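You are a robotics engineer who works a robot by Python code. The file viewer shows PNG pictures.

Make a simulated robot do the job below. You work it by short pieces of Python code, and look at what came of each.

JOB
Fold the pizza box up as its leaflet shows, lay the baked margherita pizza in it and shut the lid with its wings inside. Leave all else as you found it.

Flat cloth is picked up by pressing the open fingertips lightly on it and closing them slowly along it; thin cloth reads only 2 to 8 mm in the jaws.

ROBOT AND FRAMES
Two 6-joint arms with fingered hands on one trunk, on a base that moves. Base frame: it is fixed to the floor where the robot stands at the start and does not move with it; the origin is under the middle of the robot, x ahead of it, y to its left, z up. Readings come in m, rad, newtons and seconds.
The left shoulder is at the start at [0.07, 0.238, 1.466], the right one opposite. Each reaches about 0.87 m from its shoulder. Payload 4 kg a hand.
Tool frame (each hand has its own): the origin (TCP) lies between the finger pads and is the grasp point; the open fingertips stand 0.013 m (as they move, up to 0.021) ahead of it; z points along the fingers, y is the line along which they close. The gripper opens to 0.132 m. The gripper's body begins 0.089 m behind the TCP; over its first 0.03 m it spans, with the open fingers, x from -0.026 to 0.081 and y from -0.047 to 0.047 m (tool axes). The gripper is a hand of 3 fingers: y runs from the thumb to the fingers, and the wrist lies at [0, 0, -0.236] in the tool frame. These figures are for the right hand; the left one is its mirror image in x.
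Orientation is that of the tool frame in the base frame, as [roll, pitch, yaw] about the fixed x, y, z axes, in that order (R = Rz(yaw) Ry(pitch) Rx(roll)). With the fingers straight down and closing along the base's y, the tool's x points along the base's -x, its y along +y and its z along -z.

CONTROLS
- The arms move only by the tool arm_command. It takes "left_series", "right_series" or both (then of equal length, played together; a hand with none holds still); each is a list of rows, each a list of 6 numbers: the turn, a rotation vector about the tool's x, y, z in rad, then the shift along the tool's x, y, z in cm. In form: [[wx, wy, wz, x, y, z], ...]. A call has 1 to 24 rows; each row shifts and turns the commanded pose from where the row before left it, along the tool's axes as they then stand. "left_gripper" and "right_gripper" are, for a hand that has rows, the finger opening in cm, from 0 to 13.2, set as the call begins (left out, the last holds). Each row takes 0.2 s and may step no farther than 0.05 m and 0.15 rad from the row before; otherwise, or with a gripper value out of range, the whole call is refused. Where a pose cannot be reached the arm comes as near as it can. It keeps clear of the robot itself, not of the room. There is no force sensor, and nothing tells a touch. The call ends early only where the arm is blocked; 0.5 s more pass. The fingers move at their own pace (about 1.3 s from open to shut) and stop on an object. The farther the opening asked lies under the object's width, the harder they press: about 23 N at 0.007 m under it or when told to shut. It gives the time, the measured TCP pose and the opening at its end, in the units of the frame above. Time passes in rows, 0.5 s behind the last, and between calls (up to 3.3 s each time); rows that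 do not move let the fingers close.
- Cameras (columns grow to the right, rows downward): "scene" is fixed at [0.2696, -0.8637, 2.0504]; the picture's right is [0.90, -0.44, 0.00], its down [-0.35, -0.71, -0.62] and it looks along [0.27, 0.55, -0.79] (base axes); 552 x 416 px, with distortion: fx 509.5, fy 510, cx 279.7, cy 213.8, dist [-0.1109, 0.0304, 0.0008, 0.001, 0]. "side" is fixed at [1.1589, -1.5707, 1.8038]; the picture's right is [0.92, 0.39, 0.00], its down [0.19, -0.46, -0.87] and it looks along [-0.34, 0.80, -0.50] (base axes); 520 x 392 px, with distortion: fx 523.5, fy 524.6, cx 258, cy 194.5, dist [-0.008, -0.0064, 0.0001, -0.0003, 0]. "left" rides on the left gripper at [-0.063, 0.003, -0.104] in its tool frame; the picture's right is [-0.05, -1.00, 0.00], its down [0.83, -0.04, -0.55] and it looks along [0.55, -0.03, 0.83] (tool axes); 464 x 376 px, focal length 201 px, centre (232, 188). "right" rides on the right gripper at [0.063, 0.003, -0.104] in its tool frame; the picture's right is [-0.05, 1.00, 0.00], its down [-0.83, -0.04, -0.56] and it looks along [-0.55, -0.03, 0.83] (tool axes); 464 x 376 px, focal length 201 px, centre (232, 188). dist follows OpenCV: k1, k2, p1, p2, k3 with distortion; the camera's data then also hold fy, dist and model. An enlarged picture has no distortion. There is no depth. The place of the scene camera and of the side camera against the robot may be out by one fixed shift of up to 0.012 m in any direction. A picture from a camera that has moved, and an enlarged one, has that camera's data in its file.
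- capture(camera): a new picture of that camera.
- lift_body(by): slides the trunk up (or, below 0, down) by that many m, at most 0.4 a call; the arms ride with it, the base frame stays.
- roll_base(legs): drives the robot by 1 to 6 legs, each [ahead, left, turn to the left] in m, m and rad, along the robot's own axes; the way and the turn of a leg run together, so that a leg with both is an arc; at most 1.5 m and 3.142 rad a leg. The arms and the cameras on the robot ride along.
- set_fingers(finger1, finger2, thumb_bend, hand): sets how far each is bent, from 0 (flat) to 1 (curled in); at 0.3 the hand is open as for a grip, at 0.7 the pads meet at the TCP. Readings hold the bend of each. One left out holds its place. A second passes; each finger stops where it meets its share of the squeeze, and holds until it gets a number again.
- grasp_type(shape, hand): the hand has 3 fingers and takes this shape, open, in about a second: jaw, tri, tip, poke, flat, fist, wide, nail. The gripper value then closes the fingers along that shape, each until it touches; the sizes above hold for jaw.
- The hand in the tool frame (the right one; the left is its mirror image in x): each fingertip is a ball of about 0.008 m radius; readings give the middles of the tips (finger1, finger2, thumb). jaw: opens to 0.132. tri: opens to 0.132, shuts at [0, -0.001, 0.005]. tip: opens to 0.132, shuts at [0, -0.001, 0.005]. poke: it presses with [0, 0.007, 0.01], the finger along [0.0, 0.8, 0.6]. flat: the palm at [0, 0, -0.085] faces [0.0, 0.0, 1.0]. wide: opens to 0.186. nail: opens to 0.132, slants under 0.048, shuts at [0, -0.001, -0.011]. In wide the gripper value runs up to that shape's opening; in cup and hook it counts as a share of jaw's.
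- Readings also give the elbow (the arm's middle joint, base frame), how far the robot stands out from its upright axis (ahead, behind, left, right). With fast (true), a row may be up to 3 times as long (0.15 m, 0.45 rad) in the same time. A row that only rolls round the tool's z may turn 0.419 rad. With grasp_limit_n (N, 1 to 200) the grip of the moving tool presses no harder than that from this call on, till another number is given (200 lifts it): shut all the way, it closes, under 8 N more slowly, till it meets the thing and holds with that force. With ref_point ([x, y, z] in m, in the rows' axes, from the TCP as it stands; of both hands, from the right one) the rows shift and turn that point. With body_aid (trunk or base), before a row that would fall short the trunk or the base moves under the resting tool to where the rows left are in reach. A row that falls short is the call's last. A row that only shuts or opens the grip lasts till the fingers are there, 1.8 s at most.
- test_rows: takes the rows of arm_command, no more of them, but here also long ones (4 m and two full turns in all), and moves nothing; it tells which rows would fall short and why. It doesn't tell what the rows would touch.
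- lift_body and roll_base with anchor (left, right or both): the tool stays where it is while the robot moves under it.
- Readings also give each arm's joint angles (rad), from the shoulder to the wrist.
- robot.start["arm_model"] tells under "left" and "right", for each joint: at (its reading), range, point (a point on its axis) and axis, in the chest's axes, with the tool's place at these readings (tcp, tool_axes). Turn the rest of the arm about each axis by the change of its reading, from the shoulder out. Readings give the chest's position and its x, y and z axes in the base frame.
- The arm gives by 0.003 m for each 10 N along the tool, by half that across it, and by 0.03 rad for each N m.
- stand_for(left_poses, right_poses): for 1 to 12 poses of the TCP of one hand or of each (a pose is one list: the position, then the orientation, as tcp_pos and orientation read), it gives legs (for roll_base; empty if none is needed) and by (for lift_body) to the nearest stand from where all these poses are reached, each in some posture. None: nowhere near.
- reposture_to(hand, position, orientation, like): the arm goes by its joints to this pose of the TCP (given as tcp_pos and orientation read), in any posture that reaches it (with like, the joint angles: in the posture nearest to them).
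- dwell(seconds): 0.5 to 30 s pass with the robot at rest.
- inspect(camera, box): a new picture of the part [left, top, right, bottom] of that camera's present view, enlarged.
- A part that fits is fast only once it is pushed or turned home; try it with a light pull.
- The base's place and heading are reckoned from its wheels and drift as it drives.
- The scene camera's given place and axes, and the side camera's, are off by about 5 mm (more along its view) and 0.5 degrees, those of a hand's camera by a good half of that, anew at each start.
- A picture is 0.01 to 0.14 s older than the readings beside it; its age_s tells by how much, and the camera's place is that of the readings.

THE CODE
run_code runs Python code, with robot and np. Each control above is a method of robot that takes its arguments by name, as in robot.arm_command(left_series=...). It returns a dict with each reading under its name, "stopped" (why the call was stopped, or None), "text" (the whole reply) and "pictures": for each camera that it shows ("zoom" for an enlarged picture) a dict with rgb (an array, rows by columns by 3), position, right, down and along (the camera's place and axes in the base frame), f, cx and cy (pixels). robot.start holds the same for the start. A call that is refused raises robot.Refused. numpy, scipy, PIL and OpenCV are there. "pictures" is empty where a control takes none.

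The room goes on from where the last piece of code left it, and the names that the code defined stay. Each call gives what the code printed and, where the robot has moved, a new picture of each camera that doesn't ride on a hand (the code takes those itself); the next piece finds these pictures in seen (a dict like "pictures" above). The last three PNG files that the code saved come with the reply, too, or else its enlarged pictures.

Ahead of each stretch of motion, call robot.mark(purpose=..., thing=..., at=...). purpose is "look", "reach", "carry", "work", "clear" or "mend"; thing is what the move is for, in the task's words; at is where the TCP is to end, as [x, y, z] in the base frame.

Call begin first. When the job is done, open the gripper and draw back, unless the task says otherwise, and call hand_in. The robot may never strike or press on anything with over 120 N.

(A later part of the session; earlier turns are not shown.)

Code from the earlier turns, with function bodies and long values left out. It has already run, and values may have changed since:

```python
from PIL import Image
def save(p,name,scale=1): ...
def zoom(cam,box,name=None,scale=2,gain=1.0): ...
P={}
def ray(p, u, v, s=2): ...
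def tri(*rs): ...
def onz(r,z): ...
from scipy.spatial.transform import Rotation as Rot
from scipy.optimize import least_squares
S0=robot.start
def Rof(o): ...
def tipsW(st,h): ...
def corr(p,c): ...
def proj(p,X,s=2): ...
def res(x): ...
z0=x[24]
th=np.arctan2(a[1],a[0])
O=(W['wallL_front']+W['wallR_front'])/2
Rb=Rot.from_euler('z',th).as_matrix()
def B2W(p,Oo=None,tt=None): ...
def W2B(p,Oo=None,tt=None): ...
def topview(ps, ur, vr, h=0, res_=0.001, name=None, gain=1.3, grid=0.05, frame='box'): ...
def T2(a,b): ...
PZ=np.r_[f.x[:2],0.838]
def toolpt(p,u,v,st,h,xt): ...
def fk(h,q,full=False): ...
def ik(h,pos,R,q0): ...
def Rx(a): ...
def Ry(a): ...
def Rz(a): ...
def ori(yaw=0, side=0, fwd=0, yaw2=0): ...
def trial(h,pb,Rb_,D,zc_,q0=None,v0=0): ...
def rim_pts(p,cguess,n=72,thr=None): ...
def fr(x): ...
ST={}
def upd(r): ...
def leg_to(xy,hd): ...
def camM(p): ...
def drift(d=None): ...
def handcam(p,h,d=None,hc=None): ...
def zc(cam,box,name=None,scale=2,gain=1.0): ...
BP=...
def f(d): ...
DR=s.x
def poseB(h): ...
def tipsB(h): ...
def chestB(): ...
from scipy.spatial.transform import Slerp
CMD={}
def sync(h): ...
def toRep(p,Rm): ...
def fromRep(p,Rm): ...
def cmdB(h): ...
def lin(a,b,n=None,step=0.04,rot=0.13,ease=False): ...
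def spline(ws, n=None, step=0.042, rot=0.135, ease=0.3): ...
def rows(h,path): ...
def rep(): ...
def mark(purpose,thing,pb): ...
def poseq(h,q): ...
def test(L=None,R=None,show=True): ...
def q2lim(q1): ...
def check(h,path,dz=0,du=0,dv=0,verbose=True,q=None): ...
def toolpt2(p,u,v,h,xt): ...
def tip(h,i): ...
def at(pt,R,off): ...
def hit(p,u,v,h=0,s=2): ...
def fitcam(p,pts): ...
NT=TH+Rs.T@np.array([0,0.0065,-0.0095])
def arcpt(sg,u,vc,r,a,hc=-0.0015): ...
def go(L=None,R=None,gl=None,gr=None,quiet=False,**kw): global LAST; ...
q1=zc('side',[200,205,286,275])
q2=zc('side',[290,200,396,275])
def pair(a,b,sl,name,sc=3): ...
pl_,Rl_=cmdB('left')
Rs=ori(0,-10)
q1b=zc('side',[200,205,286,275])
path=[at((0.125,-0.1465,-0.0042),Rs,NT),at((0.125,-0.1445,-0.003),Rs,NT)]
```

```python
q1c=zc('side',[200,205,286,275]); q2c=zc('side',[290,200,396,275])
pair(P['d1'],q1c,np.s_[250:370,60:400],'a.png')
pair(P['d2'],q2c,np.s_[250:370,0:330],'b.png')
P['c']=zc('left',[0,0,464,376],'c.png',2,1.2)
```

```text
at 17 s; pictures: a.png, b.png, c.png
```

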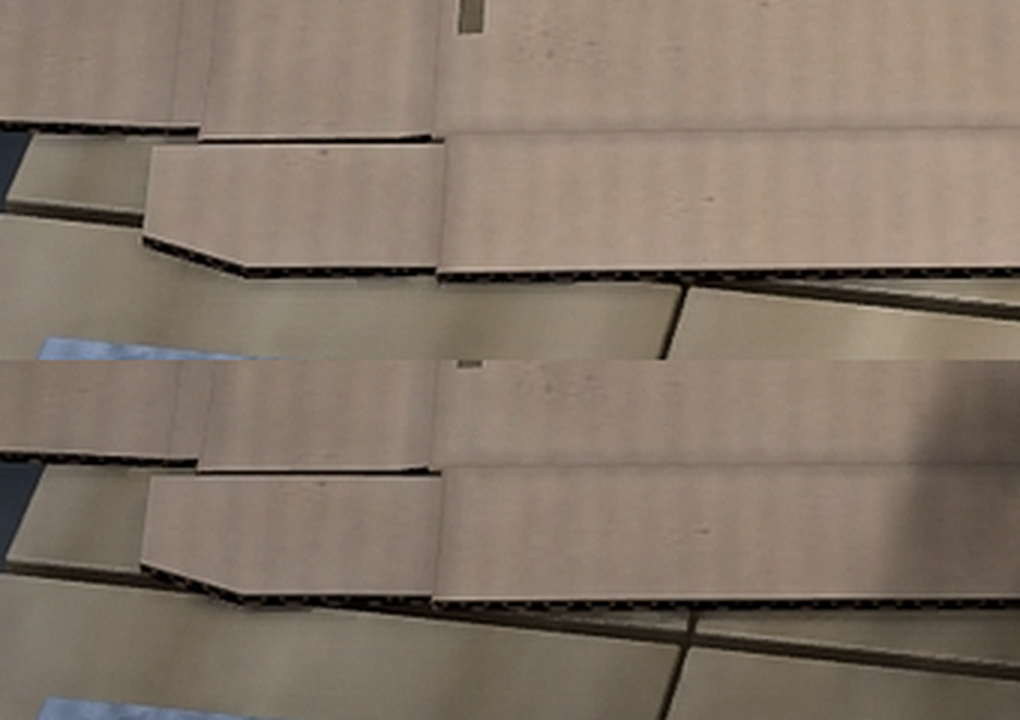

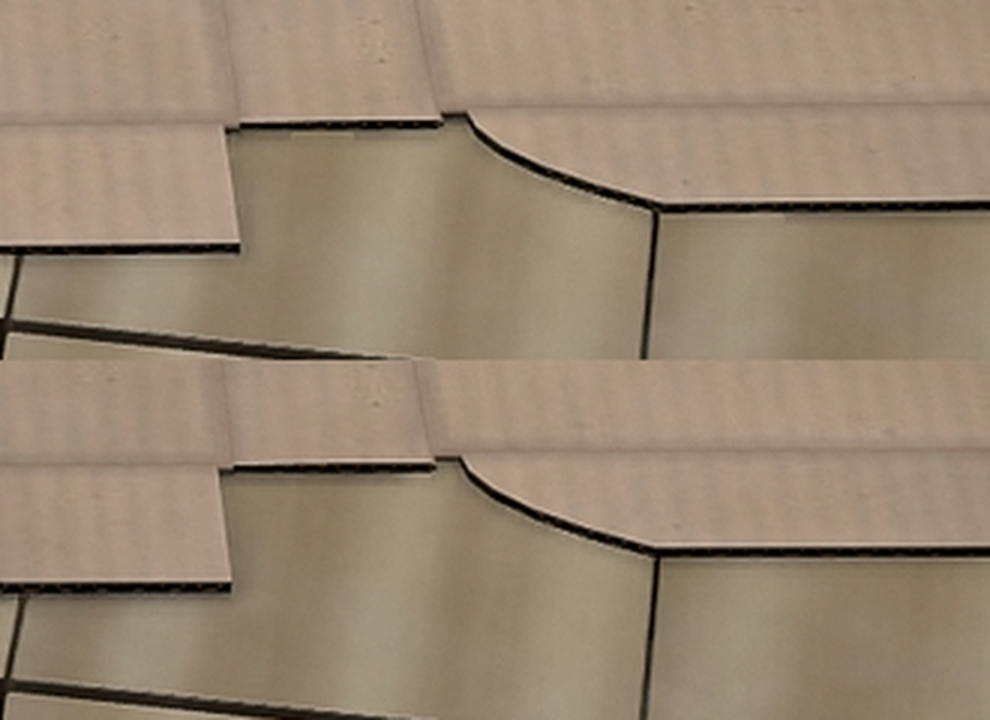

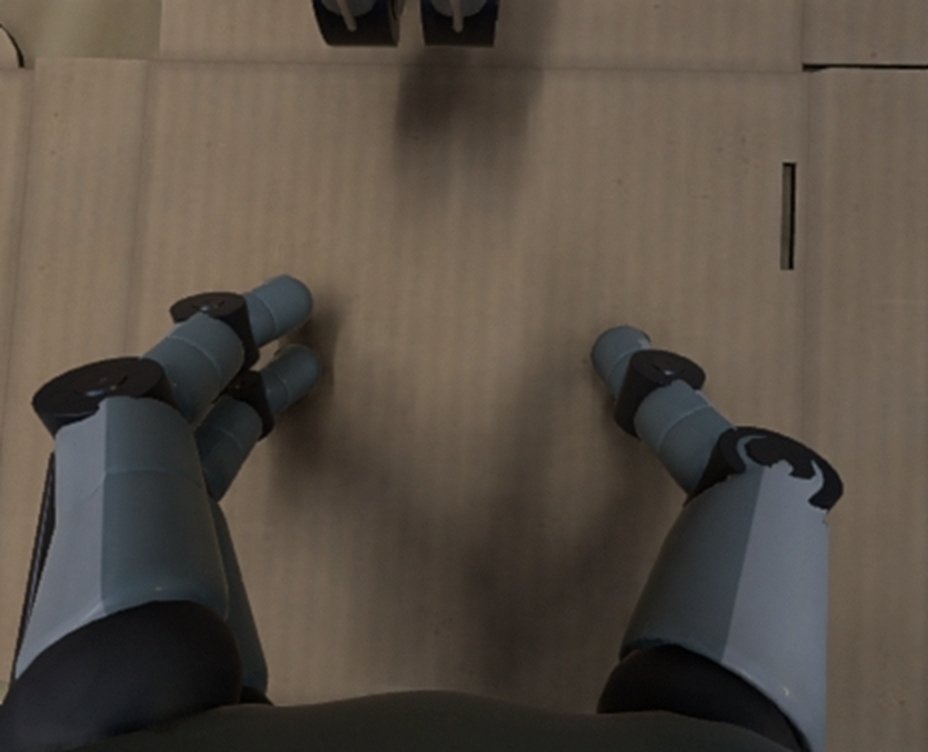

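```python
# present blank pose, in the first box frame
f1=hit(q1c,*( (60+438/3)*2, (250+(597-360)/3)*2 )); f2=hit(q2c,*((231/3)*2,(250+(583-360)/3)*2)); print(f1,f2)
print(hit(P['c'],783,163),hit(P['c'],781,269),hit(P['c'],803,64),hit(P['c'],35,57))
# table edge
for k,u,v in[('d1',398,2),('d1',358,97),('d1',141,590),('d1',60,782),('s1',0,22),('s1',219,280)]: print(k,hit(P[k],u,v,-0.0027))
def XF(du,dv,a):
    Rm=Rz(a)
    return lambda p,R: (Rm@np.array(p,float)+[du,dv,0],Rm@R)
THn=np.array([0.0002,-0.0285,-0.012])
X=XF(-0.103,0.025,-10.5)
cands=[('wallR0','right',at((0.015,-0.175,-0.014),ori(0,-30),THn)),('wallR1','right',at((0.06,-0.107,0.032),ori(0,-25),THn)),
('wallL0','left',at((0.015,0.175,-0.014),ori(-179,30),THn)),('wallL1','left',at((0.06,0.107,0.032),ori(-179,25),THn)),
('holdL','left',((0.125,0.02,0.018),ori(-90,36,3))),('holdR','right',((0.125,-0.03,0.018),ori(-90,-36,3))),
('earR','right',at((0.01,-0.07,0.022),ori(0,-35),THn)),('earL','left',at((0.01,0.07,0.022),ori(-179,35),THn)),
('front0','left',at((-0.11,0.05,-0.014),ori(-90,25,30),THn)),('front1','left',at((-0.014,0.05,0.07),ori(-90,25,10),THn)),('front2','left',((0.0,0.05,0.015),ori(-90,30,0))),
]
for dz in(0,-0.06):
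  for n,h,ps_ in cands:
    print(dz,n,end=' '); check(h,lin(cmdB(h),X(*ps_),n=4)[-4:],dz)
for dz in(-0.12,-0.2):
  for n,h,ps_ in[('wingR','right',at((0.34,-0.15,0.008),ori(0,-15),THn)),('wingL','left',at((0.34,0.15,0.008),ori(-179,15),THn)),('lidL','left',((0.36,0.02,0.018),ori(-90,36,3))),('lidR','right',((0.36,-0.02,0.018),ori(-90,-36,3)))]:
    print(dz,n,end=' '); check(h,lin(cmdB(h),X(*ps_),n=4)[-2:],dz)
```

```text
[-0.0005 -0.1441  0.    ] [ 0.2255 -0.1471 -0.    ]
[ 0.0043 -0.0742  0.    ] [ 0.0045 -0.0375  0.    ] [-0.0019 -0.1091  0.    ] [ 0.2744 -0.1083  0.    ]
d1 [-0.018   0.218  -0.0027]
d1 [-0.0287  0.1581 -0.0027]
d1 [-0.079  -0.1077 -0.0027]
d1 [-0.0945 -0.1946 -0.0027]
s1 [-0.0104  0.26   -0.0027]
s1 [-0.0297  0.1546 -0.0027]
0 wallR0 right 4 err 0.0000 margin 0.32 chest 0.093 elbow 1.08 q [-0.37  0.    0.    1.5   0.59 -1.11 -1.65]
0 wallR1 right 4 err 0.0000 margin 0.18 chest -0.049 elbow 1.06 q [-0.27 -0.22  0.    1.58  0.23 -1.27 -1.52]
0 wallL0 left 4 err 0.0000 margin 0.29 chest 0.059 elbow 0.80 q [-0.1   0.09  0.    1.27  0.62 -1.33 -1.93]
0 wallL1 left 4 err 0.0000 margin 0.25 chest 0.018 elbow 0.81 q [-0.08 -0.14  0.    1.42  0.3  -1.44 -1.79]
0 holdL left 4 err 0.0000 margin 0.24 chest 0.007 elbow 0.68 q [ 0.16 -0.16  0.    1.02  0.5  -1.27 -0.34]
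0 holdR right 4 err 0.0000 margin 0.24 chest 0.007 elbow 0.86 q [-0.05 -0.16  0.    1.25  0.51 -1.1  -0.07]
0 earR right 4 err 0.0000 margin 0.16 chest -0.075 elbow 1.09 q [-0.38 -0.25  0.    1.57  0.42 -1.16 -1.66]
0 earL left 4 err 0.0000 margin 0.25 chest 0.016 elbow 0.88 q [-0.2  -0.12  0.    1.46  0.49 -1.41 -1.86]
0 front0 left 4 err 0.0000 margin 0.22 chest -0.010 elbow 1.08 q [-0.66 -0.12  0.    1.56  0.79 -0.68 -0.96]
0 front1 left 4 err 0.0000 margin 0.16 chest -0.071 elbow 1.02 q [-0.37 -0.24  0.    1.75  0.25 -1.34 -0.36]
0 front2 left 4 err 0.0000 margin 0.24 chest 0.004 elbow 0.90 q [-0.23 -0.13  0.    1.47  0.39 -1.37 -0.3 ]
-0.06 wallR0 right 4 err 0.0000 margin 0.31 chest 0.079 elbow 1.35 q [-0.45  0.01  0.    1.76  0.55 -1.26 -1.55]
-0.06 wallR1 right 4 err 0.0000 margin 0.12 chest -0.108 elbow 1.33 q [-0.32 -0.28  0.    1.81  0.17 -1.45 -1.5 ]
-0.06 wallL0 left 4 err 0.0000 margin 0.27 chest 0.038 elbow 1.16 q [-0.17  0.11  0.    1.55  0.63 -1.49 -1.81]
-0.06 wallL1 left 4 err 0.0000 margin 0.22 chest -0.010 elbow 1.16 q [-0.12 -0.17  0.    1.66  0.26 -1.62 -1.74]
-0.06 holdL left 4 err 0.0000 margin 0.20 chest -0.027 elbow 1.08 q [ 0.07 -0.19  0.    1.32  0.44 -1.46 -0.24]
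-0.06 holdR right 4 err 0.0000 margin 0.20 chest -0.030 elbow 1.17 q [-0.12 -0.2   0.    1.52  0.44 -1.29  0.02]
-0.06 earR right 4 err 0.0000 margin 0.09 chest -0.146 elbow 1.36 q [-0.45 -0.32  0.    1.82  0.34 -1.34 -1.62]
-0.06 earL left 4 err 0.0000 margin 0.22 chest -0.013 elbow 1.21 q [-0.26 -0.15  0.    1.71  0.45 -1.58 -1.79]
-0.06 front0 left 4 err 0.0000 margin 0.18 chest -0.052 elbow 1.38 q [-0.78 -0.15  0.    1.84  0.66 -0.81 -0.83]
-0.06 front1 left 4 err 0.0000 margin 0.09 chest -0.144 elbow 1.31 q [-0.4  -0.31  0.    1.96  0.18 -1.52 -0.35]
-0.06 front2 left 4 err 0.0000 margin 0.20 chest -0.028 elbow 1.23 q [-0.29 -0.17  0.    1.72  0.35 -1.55 -0.25]
-0.12 wingR right 2 err 0.0000 margin 0.35 chest 0.164 elbow 0.82 q [ 0.62 -0.04  0.    0.82  0.23 -1.39 -1.41]
-0.12 wingL left 2 err 0.0212 margin 0.15 chest 0.178 elbow 0.19 q [ 0.97 -0.15  0.    0.19  0.19 -1.11 -1.68]
-0.12 lidL left 2 err 0.0351 margin 0.15 chest 0.137 elbow 0.19 q [ 0.94 -0.19  0.    0.19  0.56 -1.05 -0.27]
-0.12 lidR right 2 err 0.0000 margin 0.33 chest 0.199 elbow 0.49 q [ 0.76 -0.07  0.    0.49  0.62 -1.14 -0.03]
-0.2 wingR right 2 err 0.0000 margin 0.29 chest 0.153 elbow 1.13 q [ 0.59 -0.04  0.    1.13  0.22 -1.66 -1.34]
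-0.2 wingL left 2 err 0.0000 margin 0.23 chest 0.122 elbow 0.38 q [ 1.   -0.16  0.    0.38  0.18 -1.4  -1.63]
-0.2 lidL left 2 err 0.0101 margin 0.15 chest 0.081 elbow 0.19 q [ 1.06 -0.19  0.    0.19  0.56 -1.23 -0.2 ]
-0.2 lidR right 2 err 0.0000 margin 0.32 chest 0.172 elbow 0.95 q [ 0.65 -0.08  0.    0.95  0.55 -1.42  0.17]
at 17 s; pictures: none, as the robot has not moved
```

```python
C=np.array([0.11,0,0]); n_=Rz(-10.5)@np.array([1.,0,0]); dl=-10.0
x,y,a=ST['robot x, y, heading']; rb=fromRep(np.array([x,y,z0]),np.eye(3))[0]
rb2=Rz(dl)@(rb-C)+C-0.103*n_
leg=leg_to(toRep(rb2,np.eye(3))[0][:2],a+np.radians(dl)); print(rb,rb2,leg)
mark('carry','pizza box',C-0.103*n_+[0,0,0.018])
before={h:(np.array(ST[h+'_tcp_pos']),Rof(ST[h+'_orientation'])) for h in('left','right')}; xy0=np.array(ST['robot x, y, heading'])
r=upd(robot.roll_base(legs=[leg])); print(r['stopped'],ST['robot x, y, heading'])
def carry_cmd(xy0,xy1,dz=0):
    Rm=Rot.from_euler('z',xy1[2]-xy0[2]).as_matrix()
    for h in CMD:
        p,R=CMD[h]; CMD[h]=(Rm@(p-np.r_[xy0[:2],0])+np.r_[xy1[:2],dz],Rm@R)
carry_cmd(xy0,np.array(ST['robot x, y, heading'])); rep()
P['a']=zc('right',[0,0,464,376],'a.png',2,1.2)
P['b']=zc('side',[170,190,320,285],'b.png',2,1.4)
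P['c']=zc('left',[0,0,464,376],'c.png',2,1.2)
```

```text
[-0.389   0.0027 -0.0001] [-0.4822  0.1081 -0.0001] [-0.10314008119802881, 0.09594899403005776, -0.17453292519943295]
None [0.0106, -0.3627, 0.228]
left tcp [0.0087 0.0171 0.0182] err mm [-0.5 -0.8  5.7] rot [-0.006 -0.012  0.002] gap 0.0853 q [0.424, -0.173, 0.0, 0.625, 0.555, -1.014, -0.248]
   tips [[0.0555, -0.0048, 0.024], [0.0599, 0.0146, 0.0114], [-0.0434, 0.0242, 0.011]] tool [[-0.0121, 0.0502, 0.0062], [0.0114, 0.0502, 0.0048], [0.0003, -0.0529, 0.0039]]
right tcp [ 0.0006 -0.0986  0.0183] err mm [-2.2  1.2 -1.2] rot [-0.002 -0.002  0.004] gap 0.0391 q [0.417, -0.098, 0.0, 0.798, 0.202, -1.211, -1.611]
   tips [[-0.0078, -0.0727, 0.0358], [0.0163, -0.0769, 0.0363], [-0.0054, -0.129, 0.0227]] tool [[0.0126, 0.028, -0.0102], [-0.0119, 0.0281, -0.0107], [0.0008, -0.0285, -0.0127]]
chest [-0.4809  0.1074  0.6642] t 19.1
at 19 s; pictures: scene, side, a.png, b.png, c.png
```

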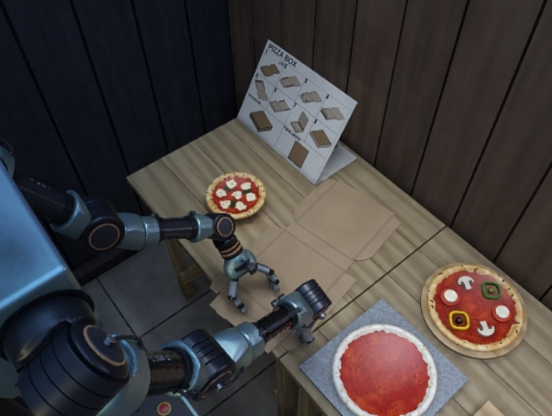

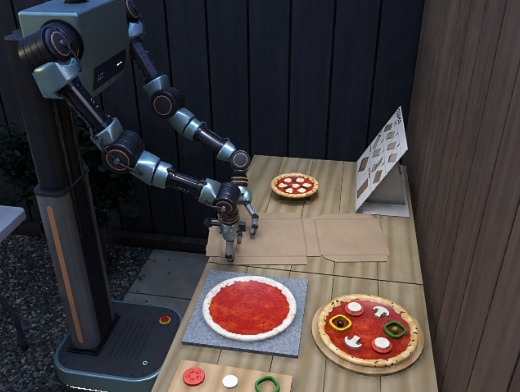

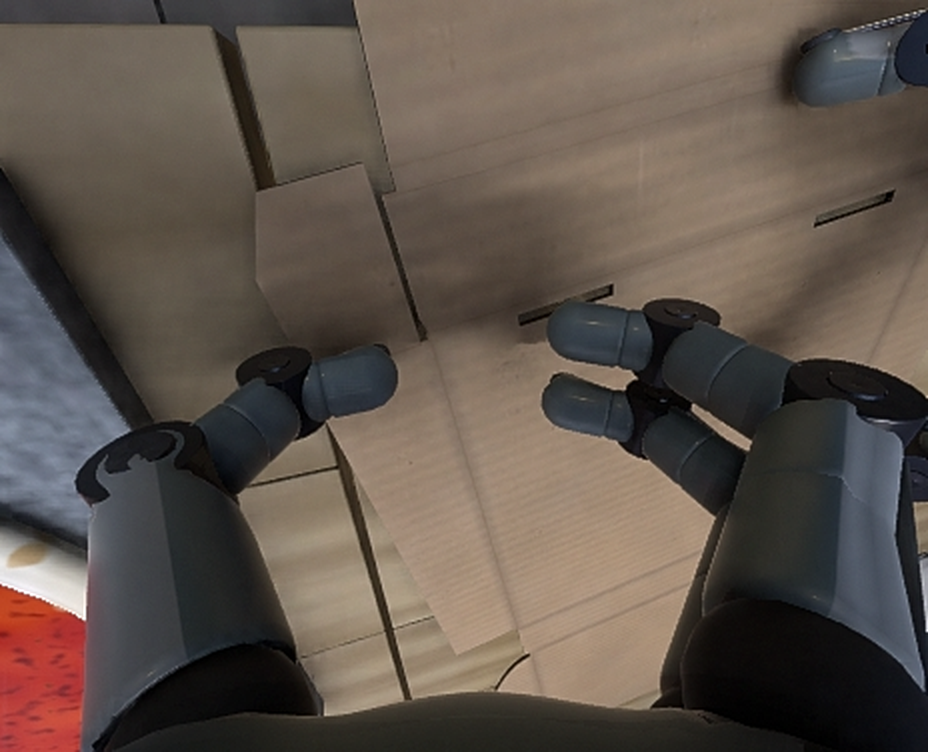

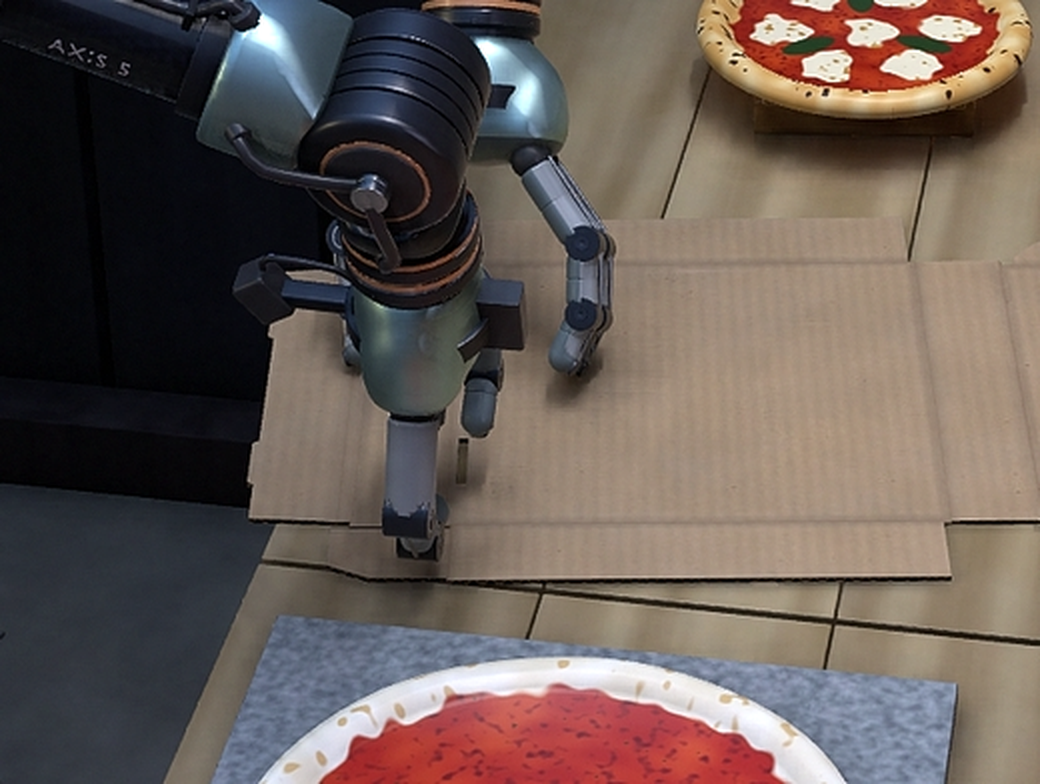

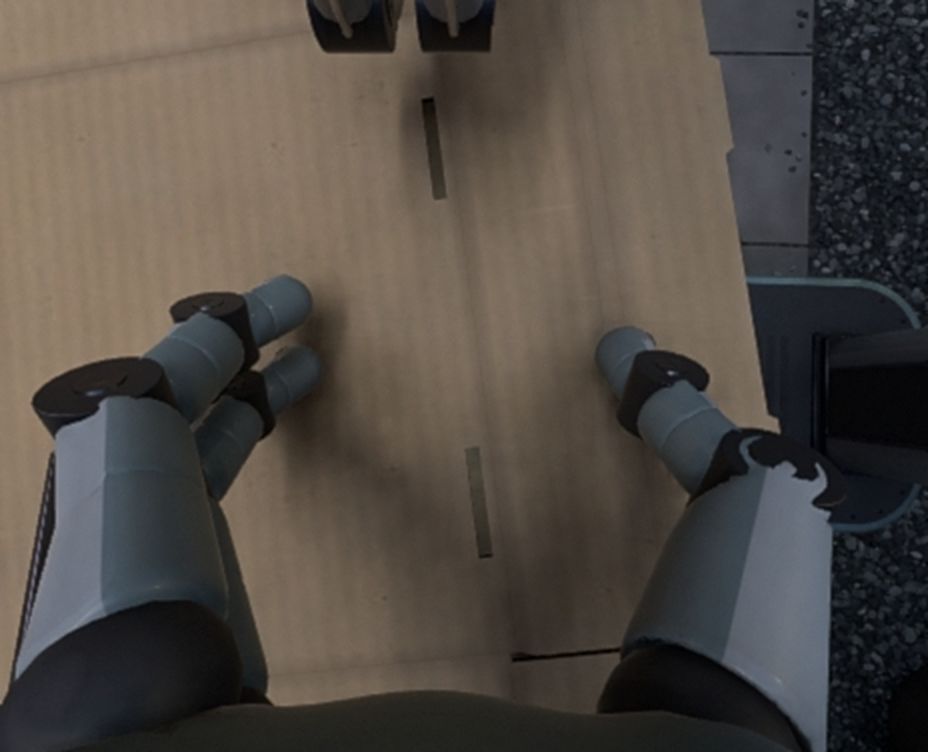

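```python
O0=O.copy(); th0=th
def drift(d=None):
    d=DR if d is None else d
    R=Rot.from_euler('z',d[3]).as_matrix(); return R,O0+d[:3]-R@O0
def setframe(Onew,thnew):
    global O,th,Rb
    O=np.array(Onew,float); th=thnew; Rb=Rot.from_euler('z',th).as_matrix()
P['s']=zc('scene',[200,170,410,330],'a.png',2,1.3)
P['d']=zc('side',[195,195,400,285],'b.png',2,1.3)
```

```text
at 19 s; pictures: a.png, b.png
```

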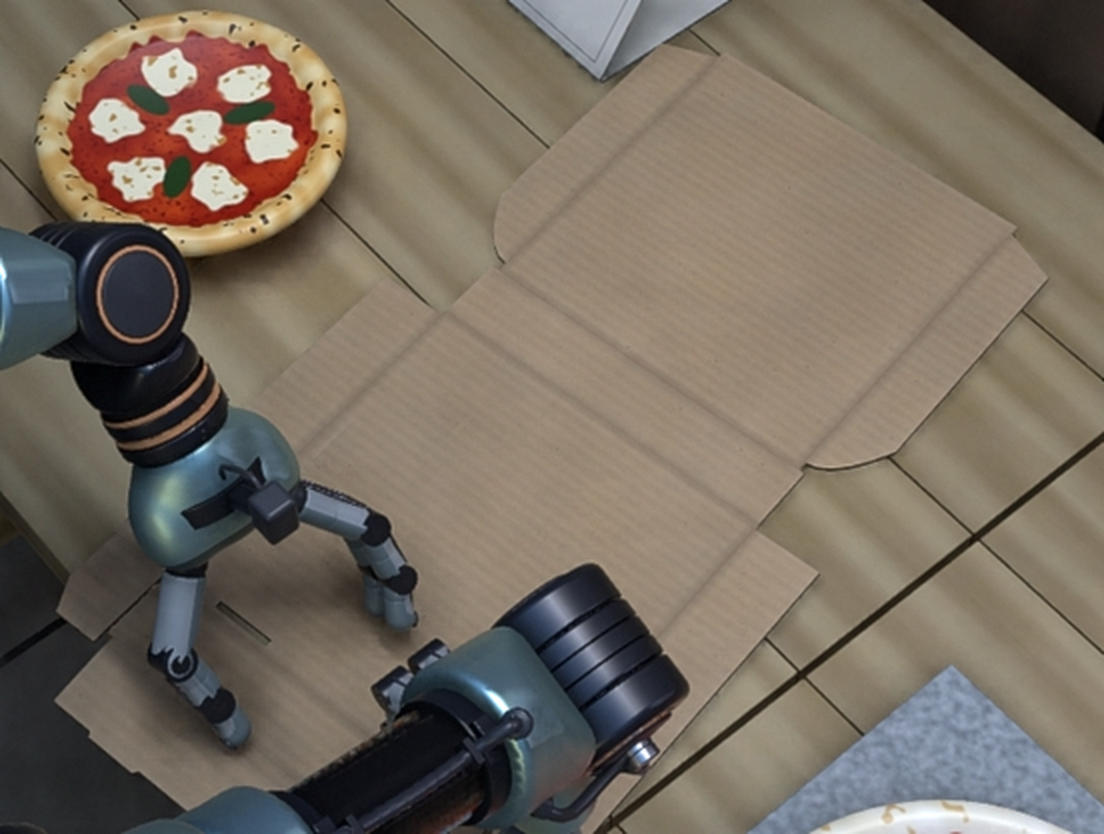

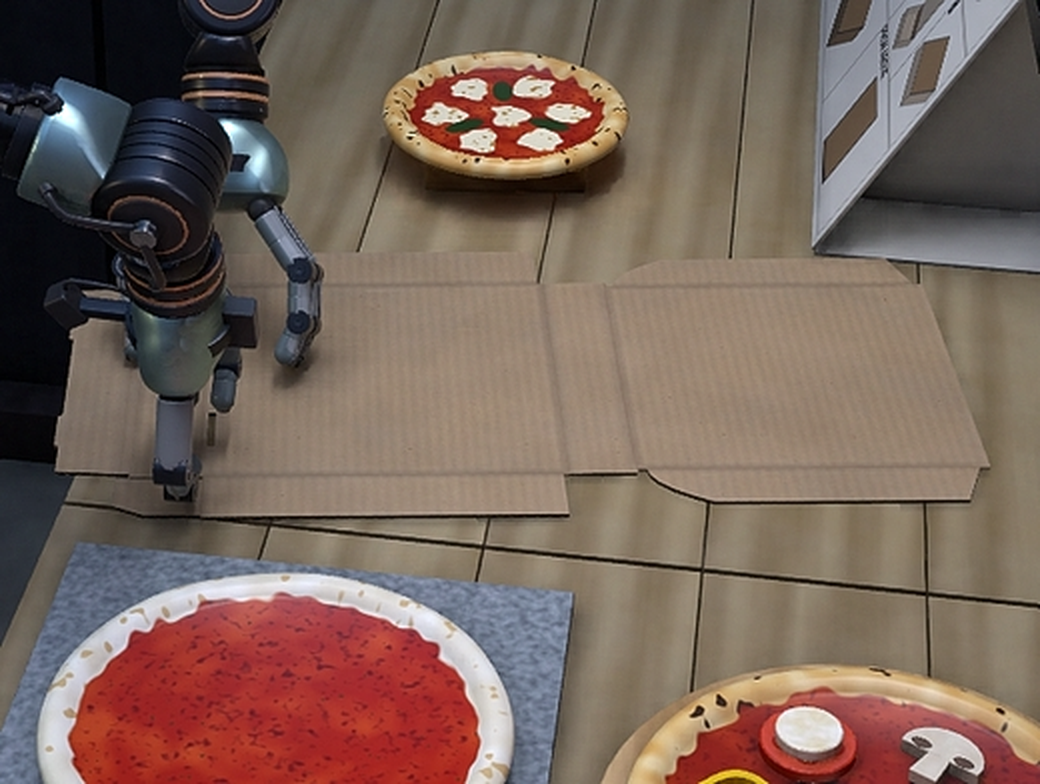

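```python
BP.update({'lidL':(0.4965,0.1077),'lidR':(0.4965,-0.1077),'wingR_far':(0.4767,-0.1417),'wingL_far':(0.4767,0.1417),'wallR_front':(0,-0.1542),'earR_in':(-0.0553,-0.1152),'earR_out':(-0.0553,-0.1429),'cornerFR':(0,-0.114),
 'sRo':(0.006,-0.0802),'sRi':(0.006,-0.0435),'sLo':(0.006,0.0802),'sLi':(0.006,0.0435),'frontR_top':(-0.0467,-0.1123),'frontL_top':(-0.0467,0.1123)})
def pt3(n): return np.array(BP[n]+(0,)) if isinstance(n,str) else np.array(n,float)
def fitbox(obsl,setit=True):
    def f(x): return np.concatenate([proj(p,B2W(pt3(n),np.r_[x[:2],z0],x[2]))-[u,v] for p,n,u,v in obsl])
    s=least_squares(f,np.r_[O[:2],th]); print('box moved',W2B(np.r_[s.x[:2],z0]),np.degrees(s.x[2]-th),'res',np.round(s.fun,1))
    if setit: setframe(np.r_[s.x[:2],z0],s.x[2])
def fitdrift(obsl,extra=()):
    global DR
    def f(d):
        r=[(proj(handcam(p['raw'],h,d),B2W(pt3(n)))-[u,v])/2 for p,h,n,u,v in obsl]
        R,t=drift(d); r+=[(proj(p,R@X+t)-[u,v])/3 for X,p,u,v in extra]
        return np.r_[np.concatenate(r),(d[2]-0)/0.001,(d[3]-DR[3])/0.01]
    s=least_squares(f,DR); print('drift',s.x,np.round(s.fun,1)); DR=s.x
fitbox([(P['s'],'flapL',55,700),(P['s'],'earL_in',94,640),(P['s'],'lidL',720,55),(P['s'],'lidR',1016,231),(P['s'],'wingR_far',1047,278),(P['s'],'wallL_back',386,279),(P['s'],'sLo',221,602),
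        (P['d'],'flapR',57,470),(P['d'],'lidR',989,466),(P['d'],'lidL',919,284),(P['d'],'wallL_back',532,253)])
fitdrift([(P['a'],'right','earR_in',360,162),(P['a'],'right','sRo',520,324),(P['a'],'right','sRi',613,294),(P['a'],'right','sLi',815,226),(P['a'],'right','sLo',891,201),(P['a'],'right','wallR_back',456,655),(P['a'],'right','frontR_top',384,196),
          (P['c'],'left','sRo',421,99),(P['c'],'left','sRi',433,199),(P['c'],'left','sLi',465,448),(P['c'],'left','sLo',480,558),(P['c'],'left','cornerFL',512,659)])
rep()
# fixed things in world coordinates
EDGE=[B2W([-0.0104,0.26,0],O0,th0),B2W([-0.0945,-0.1946,0],O0,th0)]
print('edge',W2B(EDGE[0]),W2B(EDGE[1]), 'slate',hit(P['d'],76,543,0.008),hit(P['d'],573,593,0.008))
SLATE=[B2W(hit(P['d'],76,543,0.008)),B2W(hit(P['d'],573,593,0.008))]
thT=np.arctan2(*(EDGE[0]-EDGE[1])[[1,0]])-np.pi/2; print(np.degrees(thT),np.degrees(th))
```

```text
box moved [0.0034 0.0053 0.    ] -0.10081091931369547 res [-1.2  2.2 -1.6  2.1  3.3 -2.6  0.4 -2.8  0.6  0.4 -0.9 -1.1 -1.3  0.1 -1.6  0.8  0.9  0.3  2.3 -0.1  0.  -1.3]
drift [ 0.001   0.0026 -0.0009  0.0151] [-0.   1.7 -1.9  2.5 -1.7  2.2 -1.7  3.  -0.7  2.7 -1.5 -0.2 -1.2  0.7  3.7  1.   3.8  1.6  2.8  2.   1.9  1.9  1.2  2.4 -0.9  1. ]
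left tcp [0.0053 0.0149 0.0175] err mm [-0.5 -0.8  5.7] rot [-0.006 -0.012  0.002] gap 0.0853 q [0.424, -0.173, 0.0, 0.625, 0.555, -1.014, -0.248]
   tips [[0.0524, -0.0065, 0.0233], [0.0565, 0.013, 0.0107], [-0.0468, 0.0214, 0.0103]] tool [[-0.0121, 0.0502, 0.0062], [0.0114, 0.0502, 0.0048], [0.0003, -0.0529, 0.0039]]
right tcp [-0.0014 -0.101   0.0176] err mm [-2.2  1.1 -1.2] rot [-0.002 -0.002  0.004] gap 0.0391 q [0.417, -0.098, 0.0, 0.798, 0.202, -1.211, -1.611]
   tips [[-0.0101, -0.0752, 0.0351], [0.0141, -0.079, 0.0356], [-0.007, -0.1314, 0.022]] tool [[0.0126, 0.028, -0.0102], [-0.0119, 0.0281, -0.0107], [0.0008, -0.0285, -0.0127]]
chest [-0.4853  0.0993  0.6635] t 19.1
edge [-0.0142  0.2547  0.    ] [-0.0975 -0.2001  0.    ] slate [-0.0737 -0.1898  0.008 ] [ 0.2215 -0.2404  0.008 ]
13.281874221019589 23.662159581019917
at 19 s; pictures: none, as the robot has not moved
```

```python
Oold,thold=O.copy(),th
nT=np.array([np.cos(thT),np.sin(thT),0]); Cw=B2W([0.11,0,0]); dist=(Cw-EDGE[0])@nT
OT=Cw-nT*(dist+0.046); OT[2]=z0
setframe(OT,thT); print(dist,chestB()[0],W2B(SLATE[0]),W2B(SLATE[1]),'pizza',W2B(PZ))
def old2new(p): return W2B(B2W(p,Oold,thold))
OPEN={'left':np.array(S0['left_fingertips']),'right':np.array(S0['right_fingertips'])}
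cL=np.array([0.092,0.045,0.005]); cR=np.array([0.085,-0.072,0.005])
RL=ori(-90,36,-1); RR0=ori(0,-1,24); RR1=ori(0,0,8)
aL=at(old2new(cL),RL,OPEN['left'][1]); aR=at(old2new(cR),RR0,OPEN['right'][0])
def up(ps,d): return (ps[0]+[0,0,d],ps[1])
pL=spline([cmdB('left'),up(cmdB('left'),0.014),up(aL,0.016),aL],n=8)
pR=spline([cmdB('right'),up(lin(cmdB('right'),aR,n=2)[0],0.022),up(aR,0.018),aR],n=8)
def drag(s):
    Oi=Oold+(OT-Oold)*s; ti=thold+(thT-thold)*s
    Ri=Slerp([0,1],Rot.from_matrix([RR0,RR1]))(s).as_matrix()
    return at(W2B(B2W(cL,Oi,ti)),RL,OPEN['left'][1]),at(W2B(B2W(cR,Oi,ti)),Ri,OPEN['right'][0])
ss=np.arange(1,11)/10; ss=0.5*ss+0.5*(3*ss**2-2*ss**3)
dL=[drag(s)[0] for s in ss]; dR=[drag(s)[1] for s in ss]
check('left',pL+dL); check('right',pR+dR); test(L=pL+dL,R=pR+dR)
for p_,R_ in (pR[-1],dR[-1]): print(p_+OPEN['right']@R_.T)
for p_,R_ in (pL[-1],dL[-1]): print(p_+OPEN['left']@R_.T)
```

```text
0.16808954241168622 [-0.3894 -0.0096  0.6635] [ 0.0676 -0.2198  0.008 ] [ 0.3671 -0.2164  0.008 ] pizza [0.2657 0.3103 0.0357]
left 18 err 0.0000 margin 0.18 chest 0.015 elbow 0.21 q [ 0.11 -0.12  0.    1.09  0.54 -1.26 -0.18]
right 18 err 0.0000 margin 0.21 chest -0.018 elbow 0.65 q [ 0.2  -0.19  0.    1.09 -0.21 -1.15 -1.46]
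right hand would fall short: row 13, 14, 15, 16, 17, 18 (row 13: the arm would meet the robot's body; short by 0.009 m and 0.017 rad; no clear posture reaches the last pose from here; it does with the base 0.071 m ahead and 0.071 to the left; it does with the tool turned by [0.244, 0.052, 0.035] rad about the base axes; with body_aid the robot looks for a place from which the rows are in reach)
[[ 0.2025 -0.0753  0.005 ]
 [ 0.2234 -0.0757  0.0145]
 [ 0.2144 -0.2244  0.0081]]
[[ 0.085  -0.072   0.005 ]
 [ 0.1077 -0.0724  0.0084]
 [ 0.097  -0.2211  0.0073]]
[[0.1883 0.0218 0.0194]
 [0.1883 0.041  0.005 ]
 [0.0385 0.0313 0.0154]]
[[ 0.0921  0.0258  0.0194]
 [ 0.092   0.045   0.005 ]
 [-0.0577  0.0352  0.0154]]
at 19 s; pictures: scene, side
```

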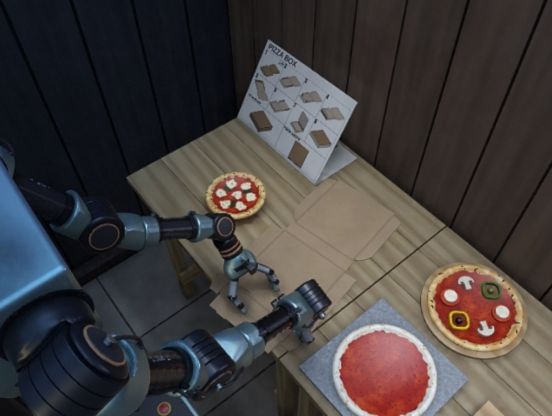

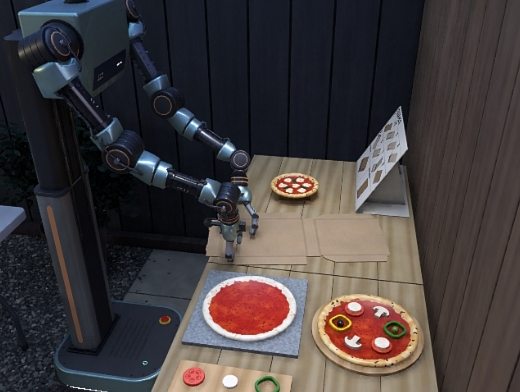

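```python
cL=np.array([0.092,0.045,0.005]); cR=np.array([0.085,-0.052,0.005])
RL=ori(-90,36,-1); RR=ori(-90,-36,-1)
aL=at(old2new(cL),RL,OPEN['left'][1]); aR=at(old2new(cR),RR,OPEN['right'][1])
pR=spline([cmdB('right'),up(lin(cmdB('right'),aR,n=3)[0],0.028),up(aR,0.02),aR])
pL=spline([cmdB('left'),up(cmdB('left'),0.012),up(aL,0.014),aL],n=len(pR))
def drag(s):
    Oi=Oold+(OT-Oold)*s; ti=thold+(thT-thold)*s
    return at(W2B(B2W(cL,Oi,ti)),RL,OPEN['left'][1]),at(W2B(B2W(cR,Oi,ti)),RR,OPEN['right'][1])
dL=[drag(s)[0] for s in ss]; dR=[drag(s)[1] for s in ss]
check('left',pL+dL); check('right',pR+dR); t=test(L=pL+dL,R=pR+dR)
for p_,R_ in pR: print(np.round((p_+OPEN['right']@R_.T).ravel(),3))
```

```text
left 24 err 0.0000 margin 0.18 chest 0.017 elbow 0.21 q [ 0.11 -0.12  0.    1.09  0.54 -1.26 -0.18]
right 24 err 0.0501 margin 0.00 chest 0.104 elbow 0.03 q [ 0.64 -0.06  0.    0.03  0.82 -1.03 -0.55]
every row is in reach
[ 0.118 -0.043  0.042  0.141 -0.045  0.042  0.12  -0.186 -0.   ]
[ 0.126 -0.039  0.051  0.148 -0.042  0.049  0.112 -0.181  0.006]
[ 0.134 -0.034  0.059  0.156 -0.04   0.056  0.104 -0.173  0.013]
[ 0.143 -0.031  0.065  0.164 -0.039  0.06   0.095 -0.164  0.018]
[ 0.152 -0.028  0.066  0.172 -0.039  0.061  0.087 -0.154  0.02 ]
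[ 0.162 -0.026  0.066  0.179 -0.038  0.059  0.078 -0.142  0.021]
[ 0.17  -0.023  0.064  0.186 -0.038  0.056  0.071 -0.127  0.023]
[ 0.178 -0.022  0.062  0.191 -0.038  0.052  0.064 -0.112  0.025]
[ 0.185 -0.021  0.059  0.195 -0.039  0.048  0.059 -0.096  0.027]
[ 0.19  -0.022  0.055  0.198 -0.041  0.043  0.055 -0.081  0.029]
[ 0.194 -0.025  0.05   0.199 -0.044  0.038  0.052 -0.068  0.031]
[ 0.197 -0.03   0.045  0.2   -0.048  0.032  0.051 -0.057  0.033]
[ 0.199 -0.035  0.04   0.199 -0.054  0.027  0.05  -0.049  0.034]
[ 0.2   -0.037  0.018  0.199 -0.056  0.005  0.05  -0.047  0.014]
at 19 s; pictures: scene, side
```

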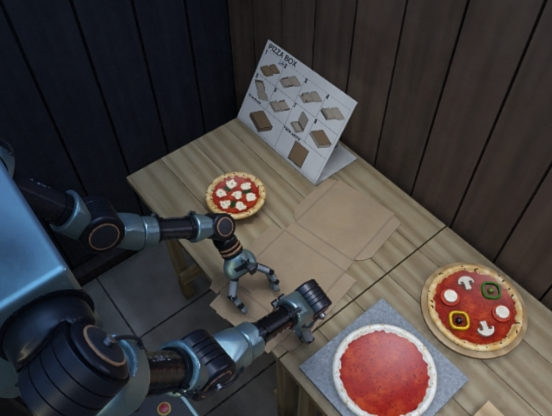

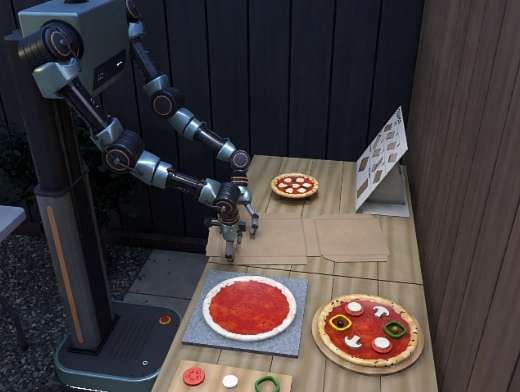

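```python
cL=np.array([0.082,0.045,0.005]); cR=np.array([0.070,-0.052,0.005])
aL=at(old2new(cL),RL,OPEN['left'][1]); aR=at(old2new(cR),RR,OPEN['right'][1])
c0=cmdB('right'); m=lin(c0,aR,n=8)
pR=spline([c0,up(m[0],0.022),up(m[3],0.032),up(aR,0.02),aR],n=14)
c1=cmdB('left')
pL=spline([c1,up(c1,0.016),up(aL,0.016),aL],n=len(pR))
dL=[drag(s)[0] for s in ss]; dR=[drag(s)[1] for s in ss]
check('left',pL+dL); check('right',pR+dR)
mark('mend','pizza box',aR[0])
go(L=pL,R=pR,gl=13.2,gr=13.2)
P['b']=zc('side',[185,185,320,285],'b.png',2,1.4)
```

```text
left 24 err 0.0000 margin 0.23 chest 0.013 elbow 0.48 q [ 0.07 -0.12  0.    1.13  0.53 -1.27 -0.18]
right 24 err 0.0000 margin 0.28 chest 0.052 elbow 0.49 q [ 0.02 -0.12  0.    1.19  0.54 -1.26 -0.16]
left tcp [0.1046 0.0309 0.0212] err mm [ 0.1 -1.5  4. ] rot [-0.006 -0.014  0.003] gap 0.1313 q [0.449, -0.11, 0.0, 0.62, 0.597, -1.126, -0.243]
   tips [[0.179, 0.0174, 0.0234], [0.1786, 0.0383, 0.0097], [0.0286, 0.0279, 0.018]] tool [[-0.0125, 0.0743, 0.0061], [0.0124, 0.0741, 0.0048], [-0.0002, -0.076, 0.0045]]
right tcp [ 0.1083 -0.0502  0.0189] err mm [-2.2  2.2  2.3] rot [-0.    -0.009  0.009] gap 0.1305 q [0.457, -0.084, 0.0, 0.602, 0.625, -1.122, -0.246]
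   tips [[0.1826, -0.0368, 0.0208], [0.1825, -0.056, 0.0083], [0.0336, -0.0488, 0.0172]] tool [[0.0118, 0.0744, 0.0054], [-0.0111, 0.0743, 0.0043], [0.0002, -0.0746, 0.0031]]
chest [-0.3888 -0.0092  0.6636] t 22.4
at 22 s; pictures: scene, side, b.png
```

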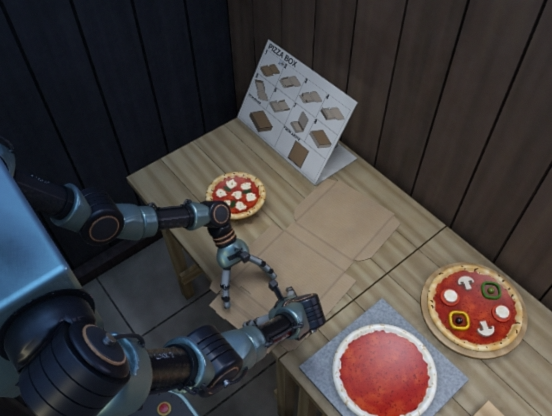

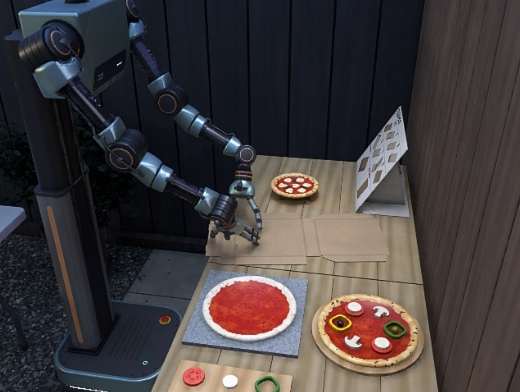

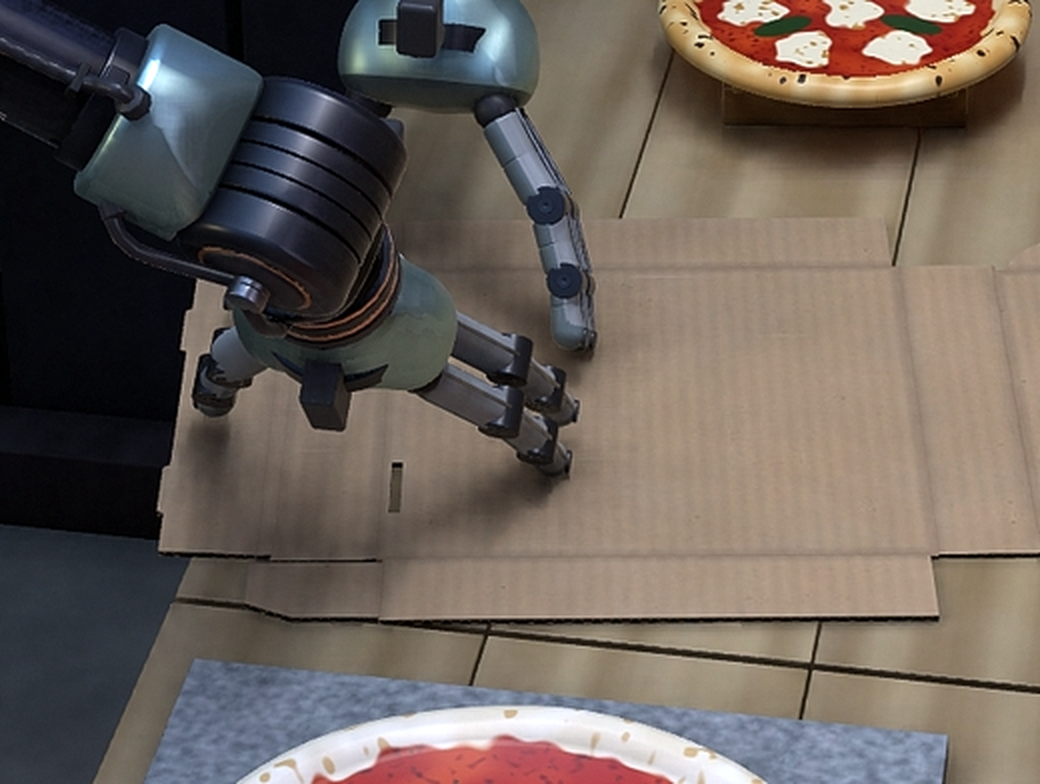

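```python
mark('carry','pizza box',dR[-1][0])
go(L=dL[:4],R=dR[:4])
P['b']=zc('side',[185,185,320,285],'b.png',2,1.4)
```

```text
left tcp [0.0695 0.0344 0.0213] err mm [ 1.  -0.4  4.1] rot [-0.005 -0.011  0.   ] gap 0.1313 q [0.271, -0.115, 0.0, 0.894, 0.56, -1.215, -0.195]
   tips [[0.1439, 0.0208, 0.0233], [0.1436, 0.0416, 0.0096], [-0.0065, 0.0316, 0.0183]] tool [[-0.0125, 0.0743, 0.0061], [0.0124, 0.0741, 0.0048], [-0.0002, -0.076, 0.0045]]
right tcp [ 0.0702 -0.0497  0.0176] err mm [2.3 0.5 1. ] rot [-0.001 -0.015  0.001] gap 0.1311 q [0.255, -0.096, 0.0, 0.908, 0.578, -1.201, -0.187]
   tips [[0.1446, -0.0369, 0.02], [0.1463, -0.0569, 0.0067], [-0.0044, -0.0477, 0.0154]] tool [[0.0118, 0.0744, 0.0054], [-0.0122, 0.0761, 0.0044], [0.0002, -0.0746, 0.0031]]
chest [-0.3893 -0.0095  0.6644] t 23.8
at 24 s; pictures: scene, side, b.png
```

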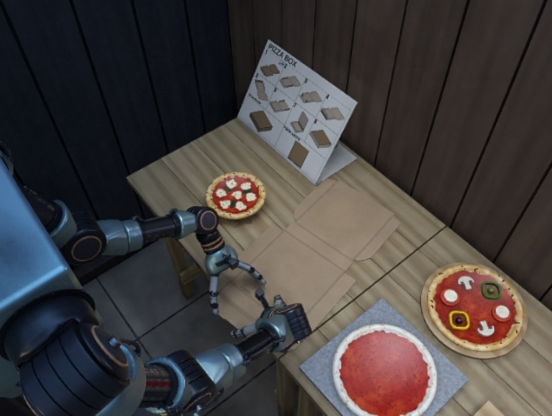

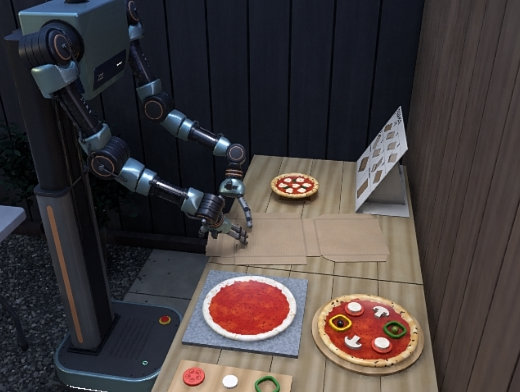

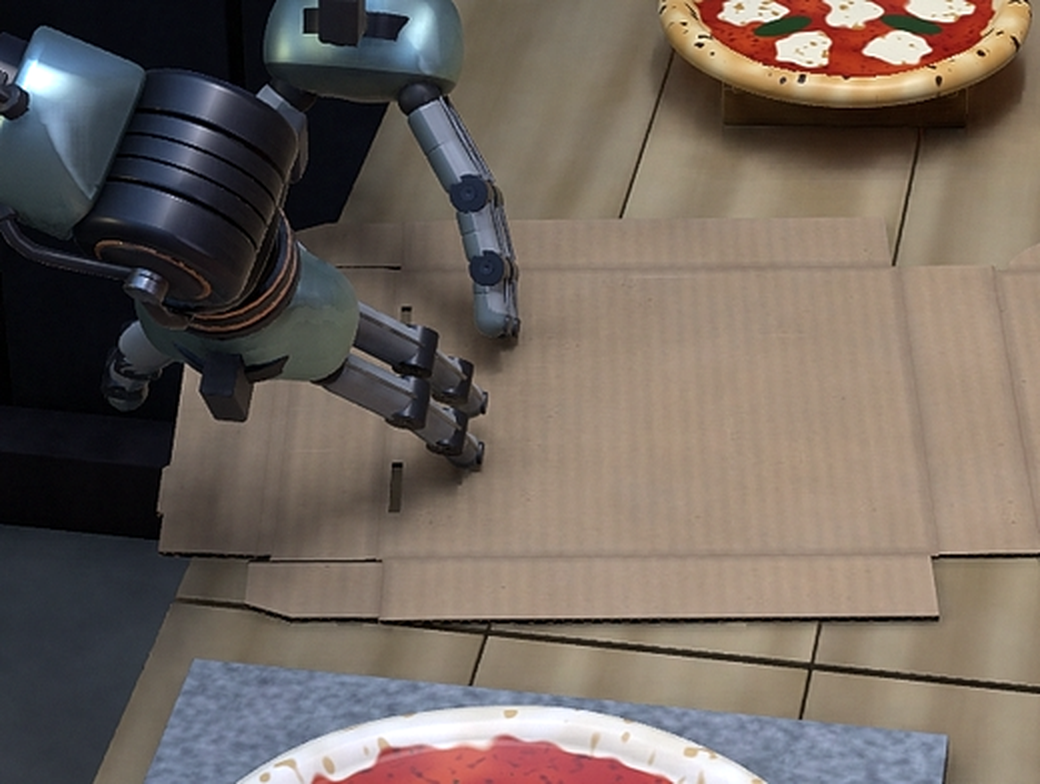

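```python
PN=np.array([0,-0.001,-0.011])
g=np.array([-0.077,0.062,0.0])   # pinch point on the flap, blank frame
print(old2new(g),old2new([-0.0935,0.062,0]))
def pin(s,side,fw,back=0.0,dh=0.0):
    Oi=Oold+(OT-Oold)*s; ti=thold+(thT-thold)*s
    R=ori(-90,side,fw,np.degrees(ti-thT)); p=W2B(B2W(g,Oi,ti))+[0,0,dh]
    return at(p-back*R[:,2],R,PN)
for side,fw in[(40,80),(50,80),(55,85)]:
    for dz in(0,-0.04,-0.08):
        w=[cmdB('left'),((0.02,0.05,0.055),ori(-90,38,20)),((-0.025,0.07,0.03),ori(-90,side,55,5)),pin(0,side,fw,0.045)]
        pa=spline(w)+[pin(0,side,fw)]+[pin(s,side,fw) for s in(0.25,0.5,0.75,1)]
        print(side,fw,dz,end=' '); check('left',pa,dz)
    test(L=pa)
```

```text
[0.019  0.0273 0.    ] [0.0027 0.0243 0.    ]
40 80 0 left 17 err 0.0132 margin 0.02 chest 0.023 elbow 0.19 q [ 0.03 -0.04  0.    0.19  2.39 -1.25 -2.91]
40 80 -0.04 left 17 err 0.0000 margin 0.21 chest 0.009 elbow 0.68 q [-0.31 -0.05  0.    0.89  2.24 -1.   -2.61]
40 80 -0.08 left 17 err 0.0000 margin 0.21 chest -0.017 elbow 1.04 q [-0.45 -0.05  0.    1.19  2.14 -0.91 -2.45]
left hand would fall short: row 13 (row 13: joint 6 at its end (1 is at the shoulder); short by 0.042 m and 0.0 rad; another posture of the arm reaches the last pose; with body_aid the robot looks for a place from which the rows are in reach)
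50 80 0 left 17 err 0.0174 margin 0.15 chest 0.055 elbow 0.19 q [ 0.07  0.    0.    0.19  2.2  -1.28 -2.79]
50 80 -0.04 left 17 err 0.0000 margin 0.27 chest 0.041 elbow 0.59 q [-0.23  0.    0.    0.81  2.1  -1.12 -2.51]
50 80 -0.08 left 17 err 0.0000 margin 0.25 chest 0.023 elbow 0.99 q [-0.37  0.    0.    1.13  2.02 -1.04 -2.33]
left hand would fall short: row 12, 13 (row 12: the arm is stretched; short by 0.005 m and 0.035 rad; the last pose is in reach with the trunk moved by -0.1 m; with body_aid the robot looks for a place from which the rows are in reach)
55 85 0 left 18 err 0.0274 margin 0.15 chest 0.056 elbow 0.19 q [ 0.09  0.02  0.    0.19  2.13 -1.32 -2.82]
55 85 -0.04 left 18 err 0.0082 margin 0.00 chest 0.041 elbow 0.03 q [ 0.18  0.02  0.    0.03  2.14 -1.45 -2.88]
55 85 -0.08 left 18 err 0.0000 margin 0.25 chest 0.024 elbow 0.86 q [-0.29  0.03  0.    1.01  2.03 -1.17 -2.42]
left hand would fall short: row 12, 13, 14 (row 12: the arm is stretched; short by 0.004 m and 0.035 rad; the last pose is in reach with the trunk moved by -0.1 m; with body_aid the robot looks for a place from which the rows are in reach)
at 24 s; pictures: scene, side
```

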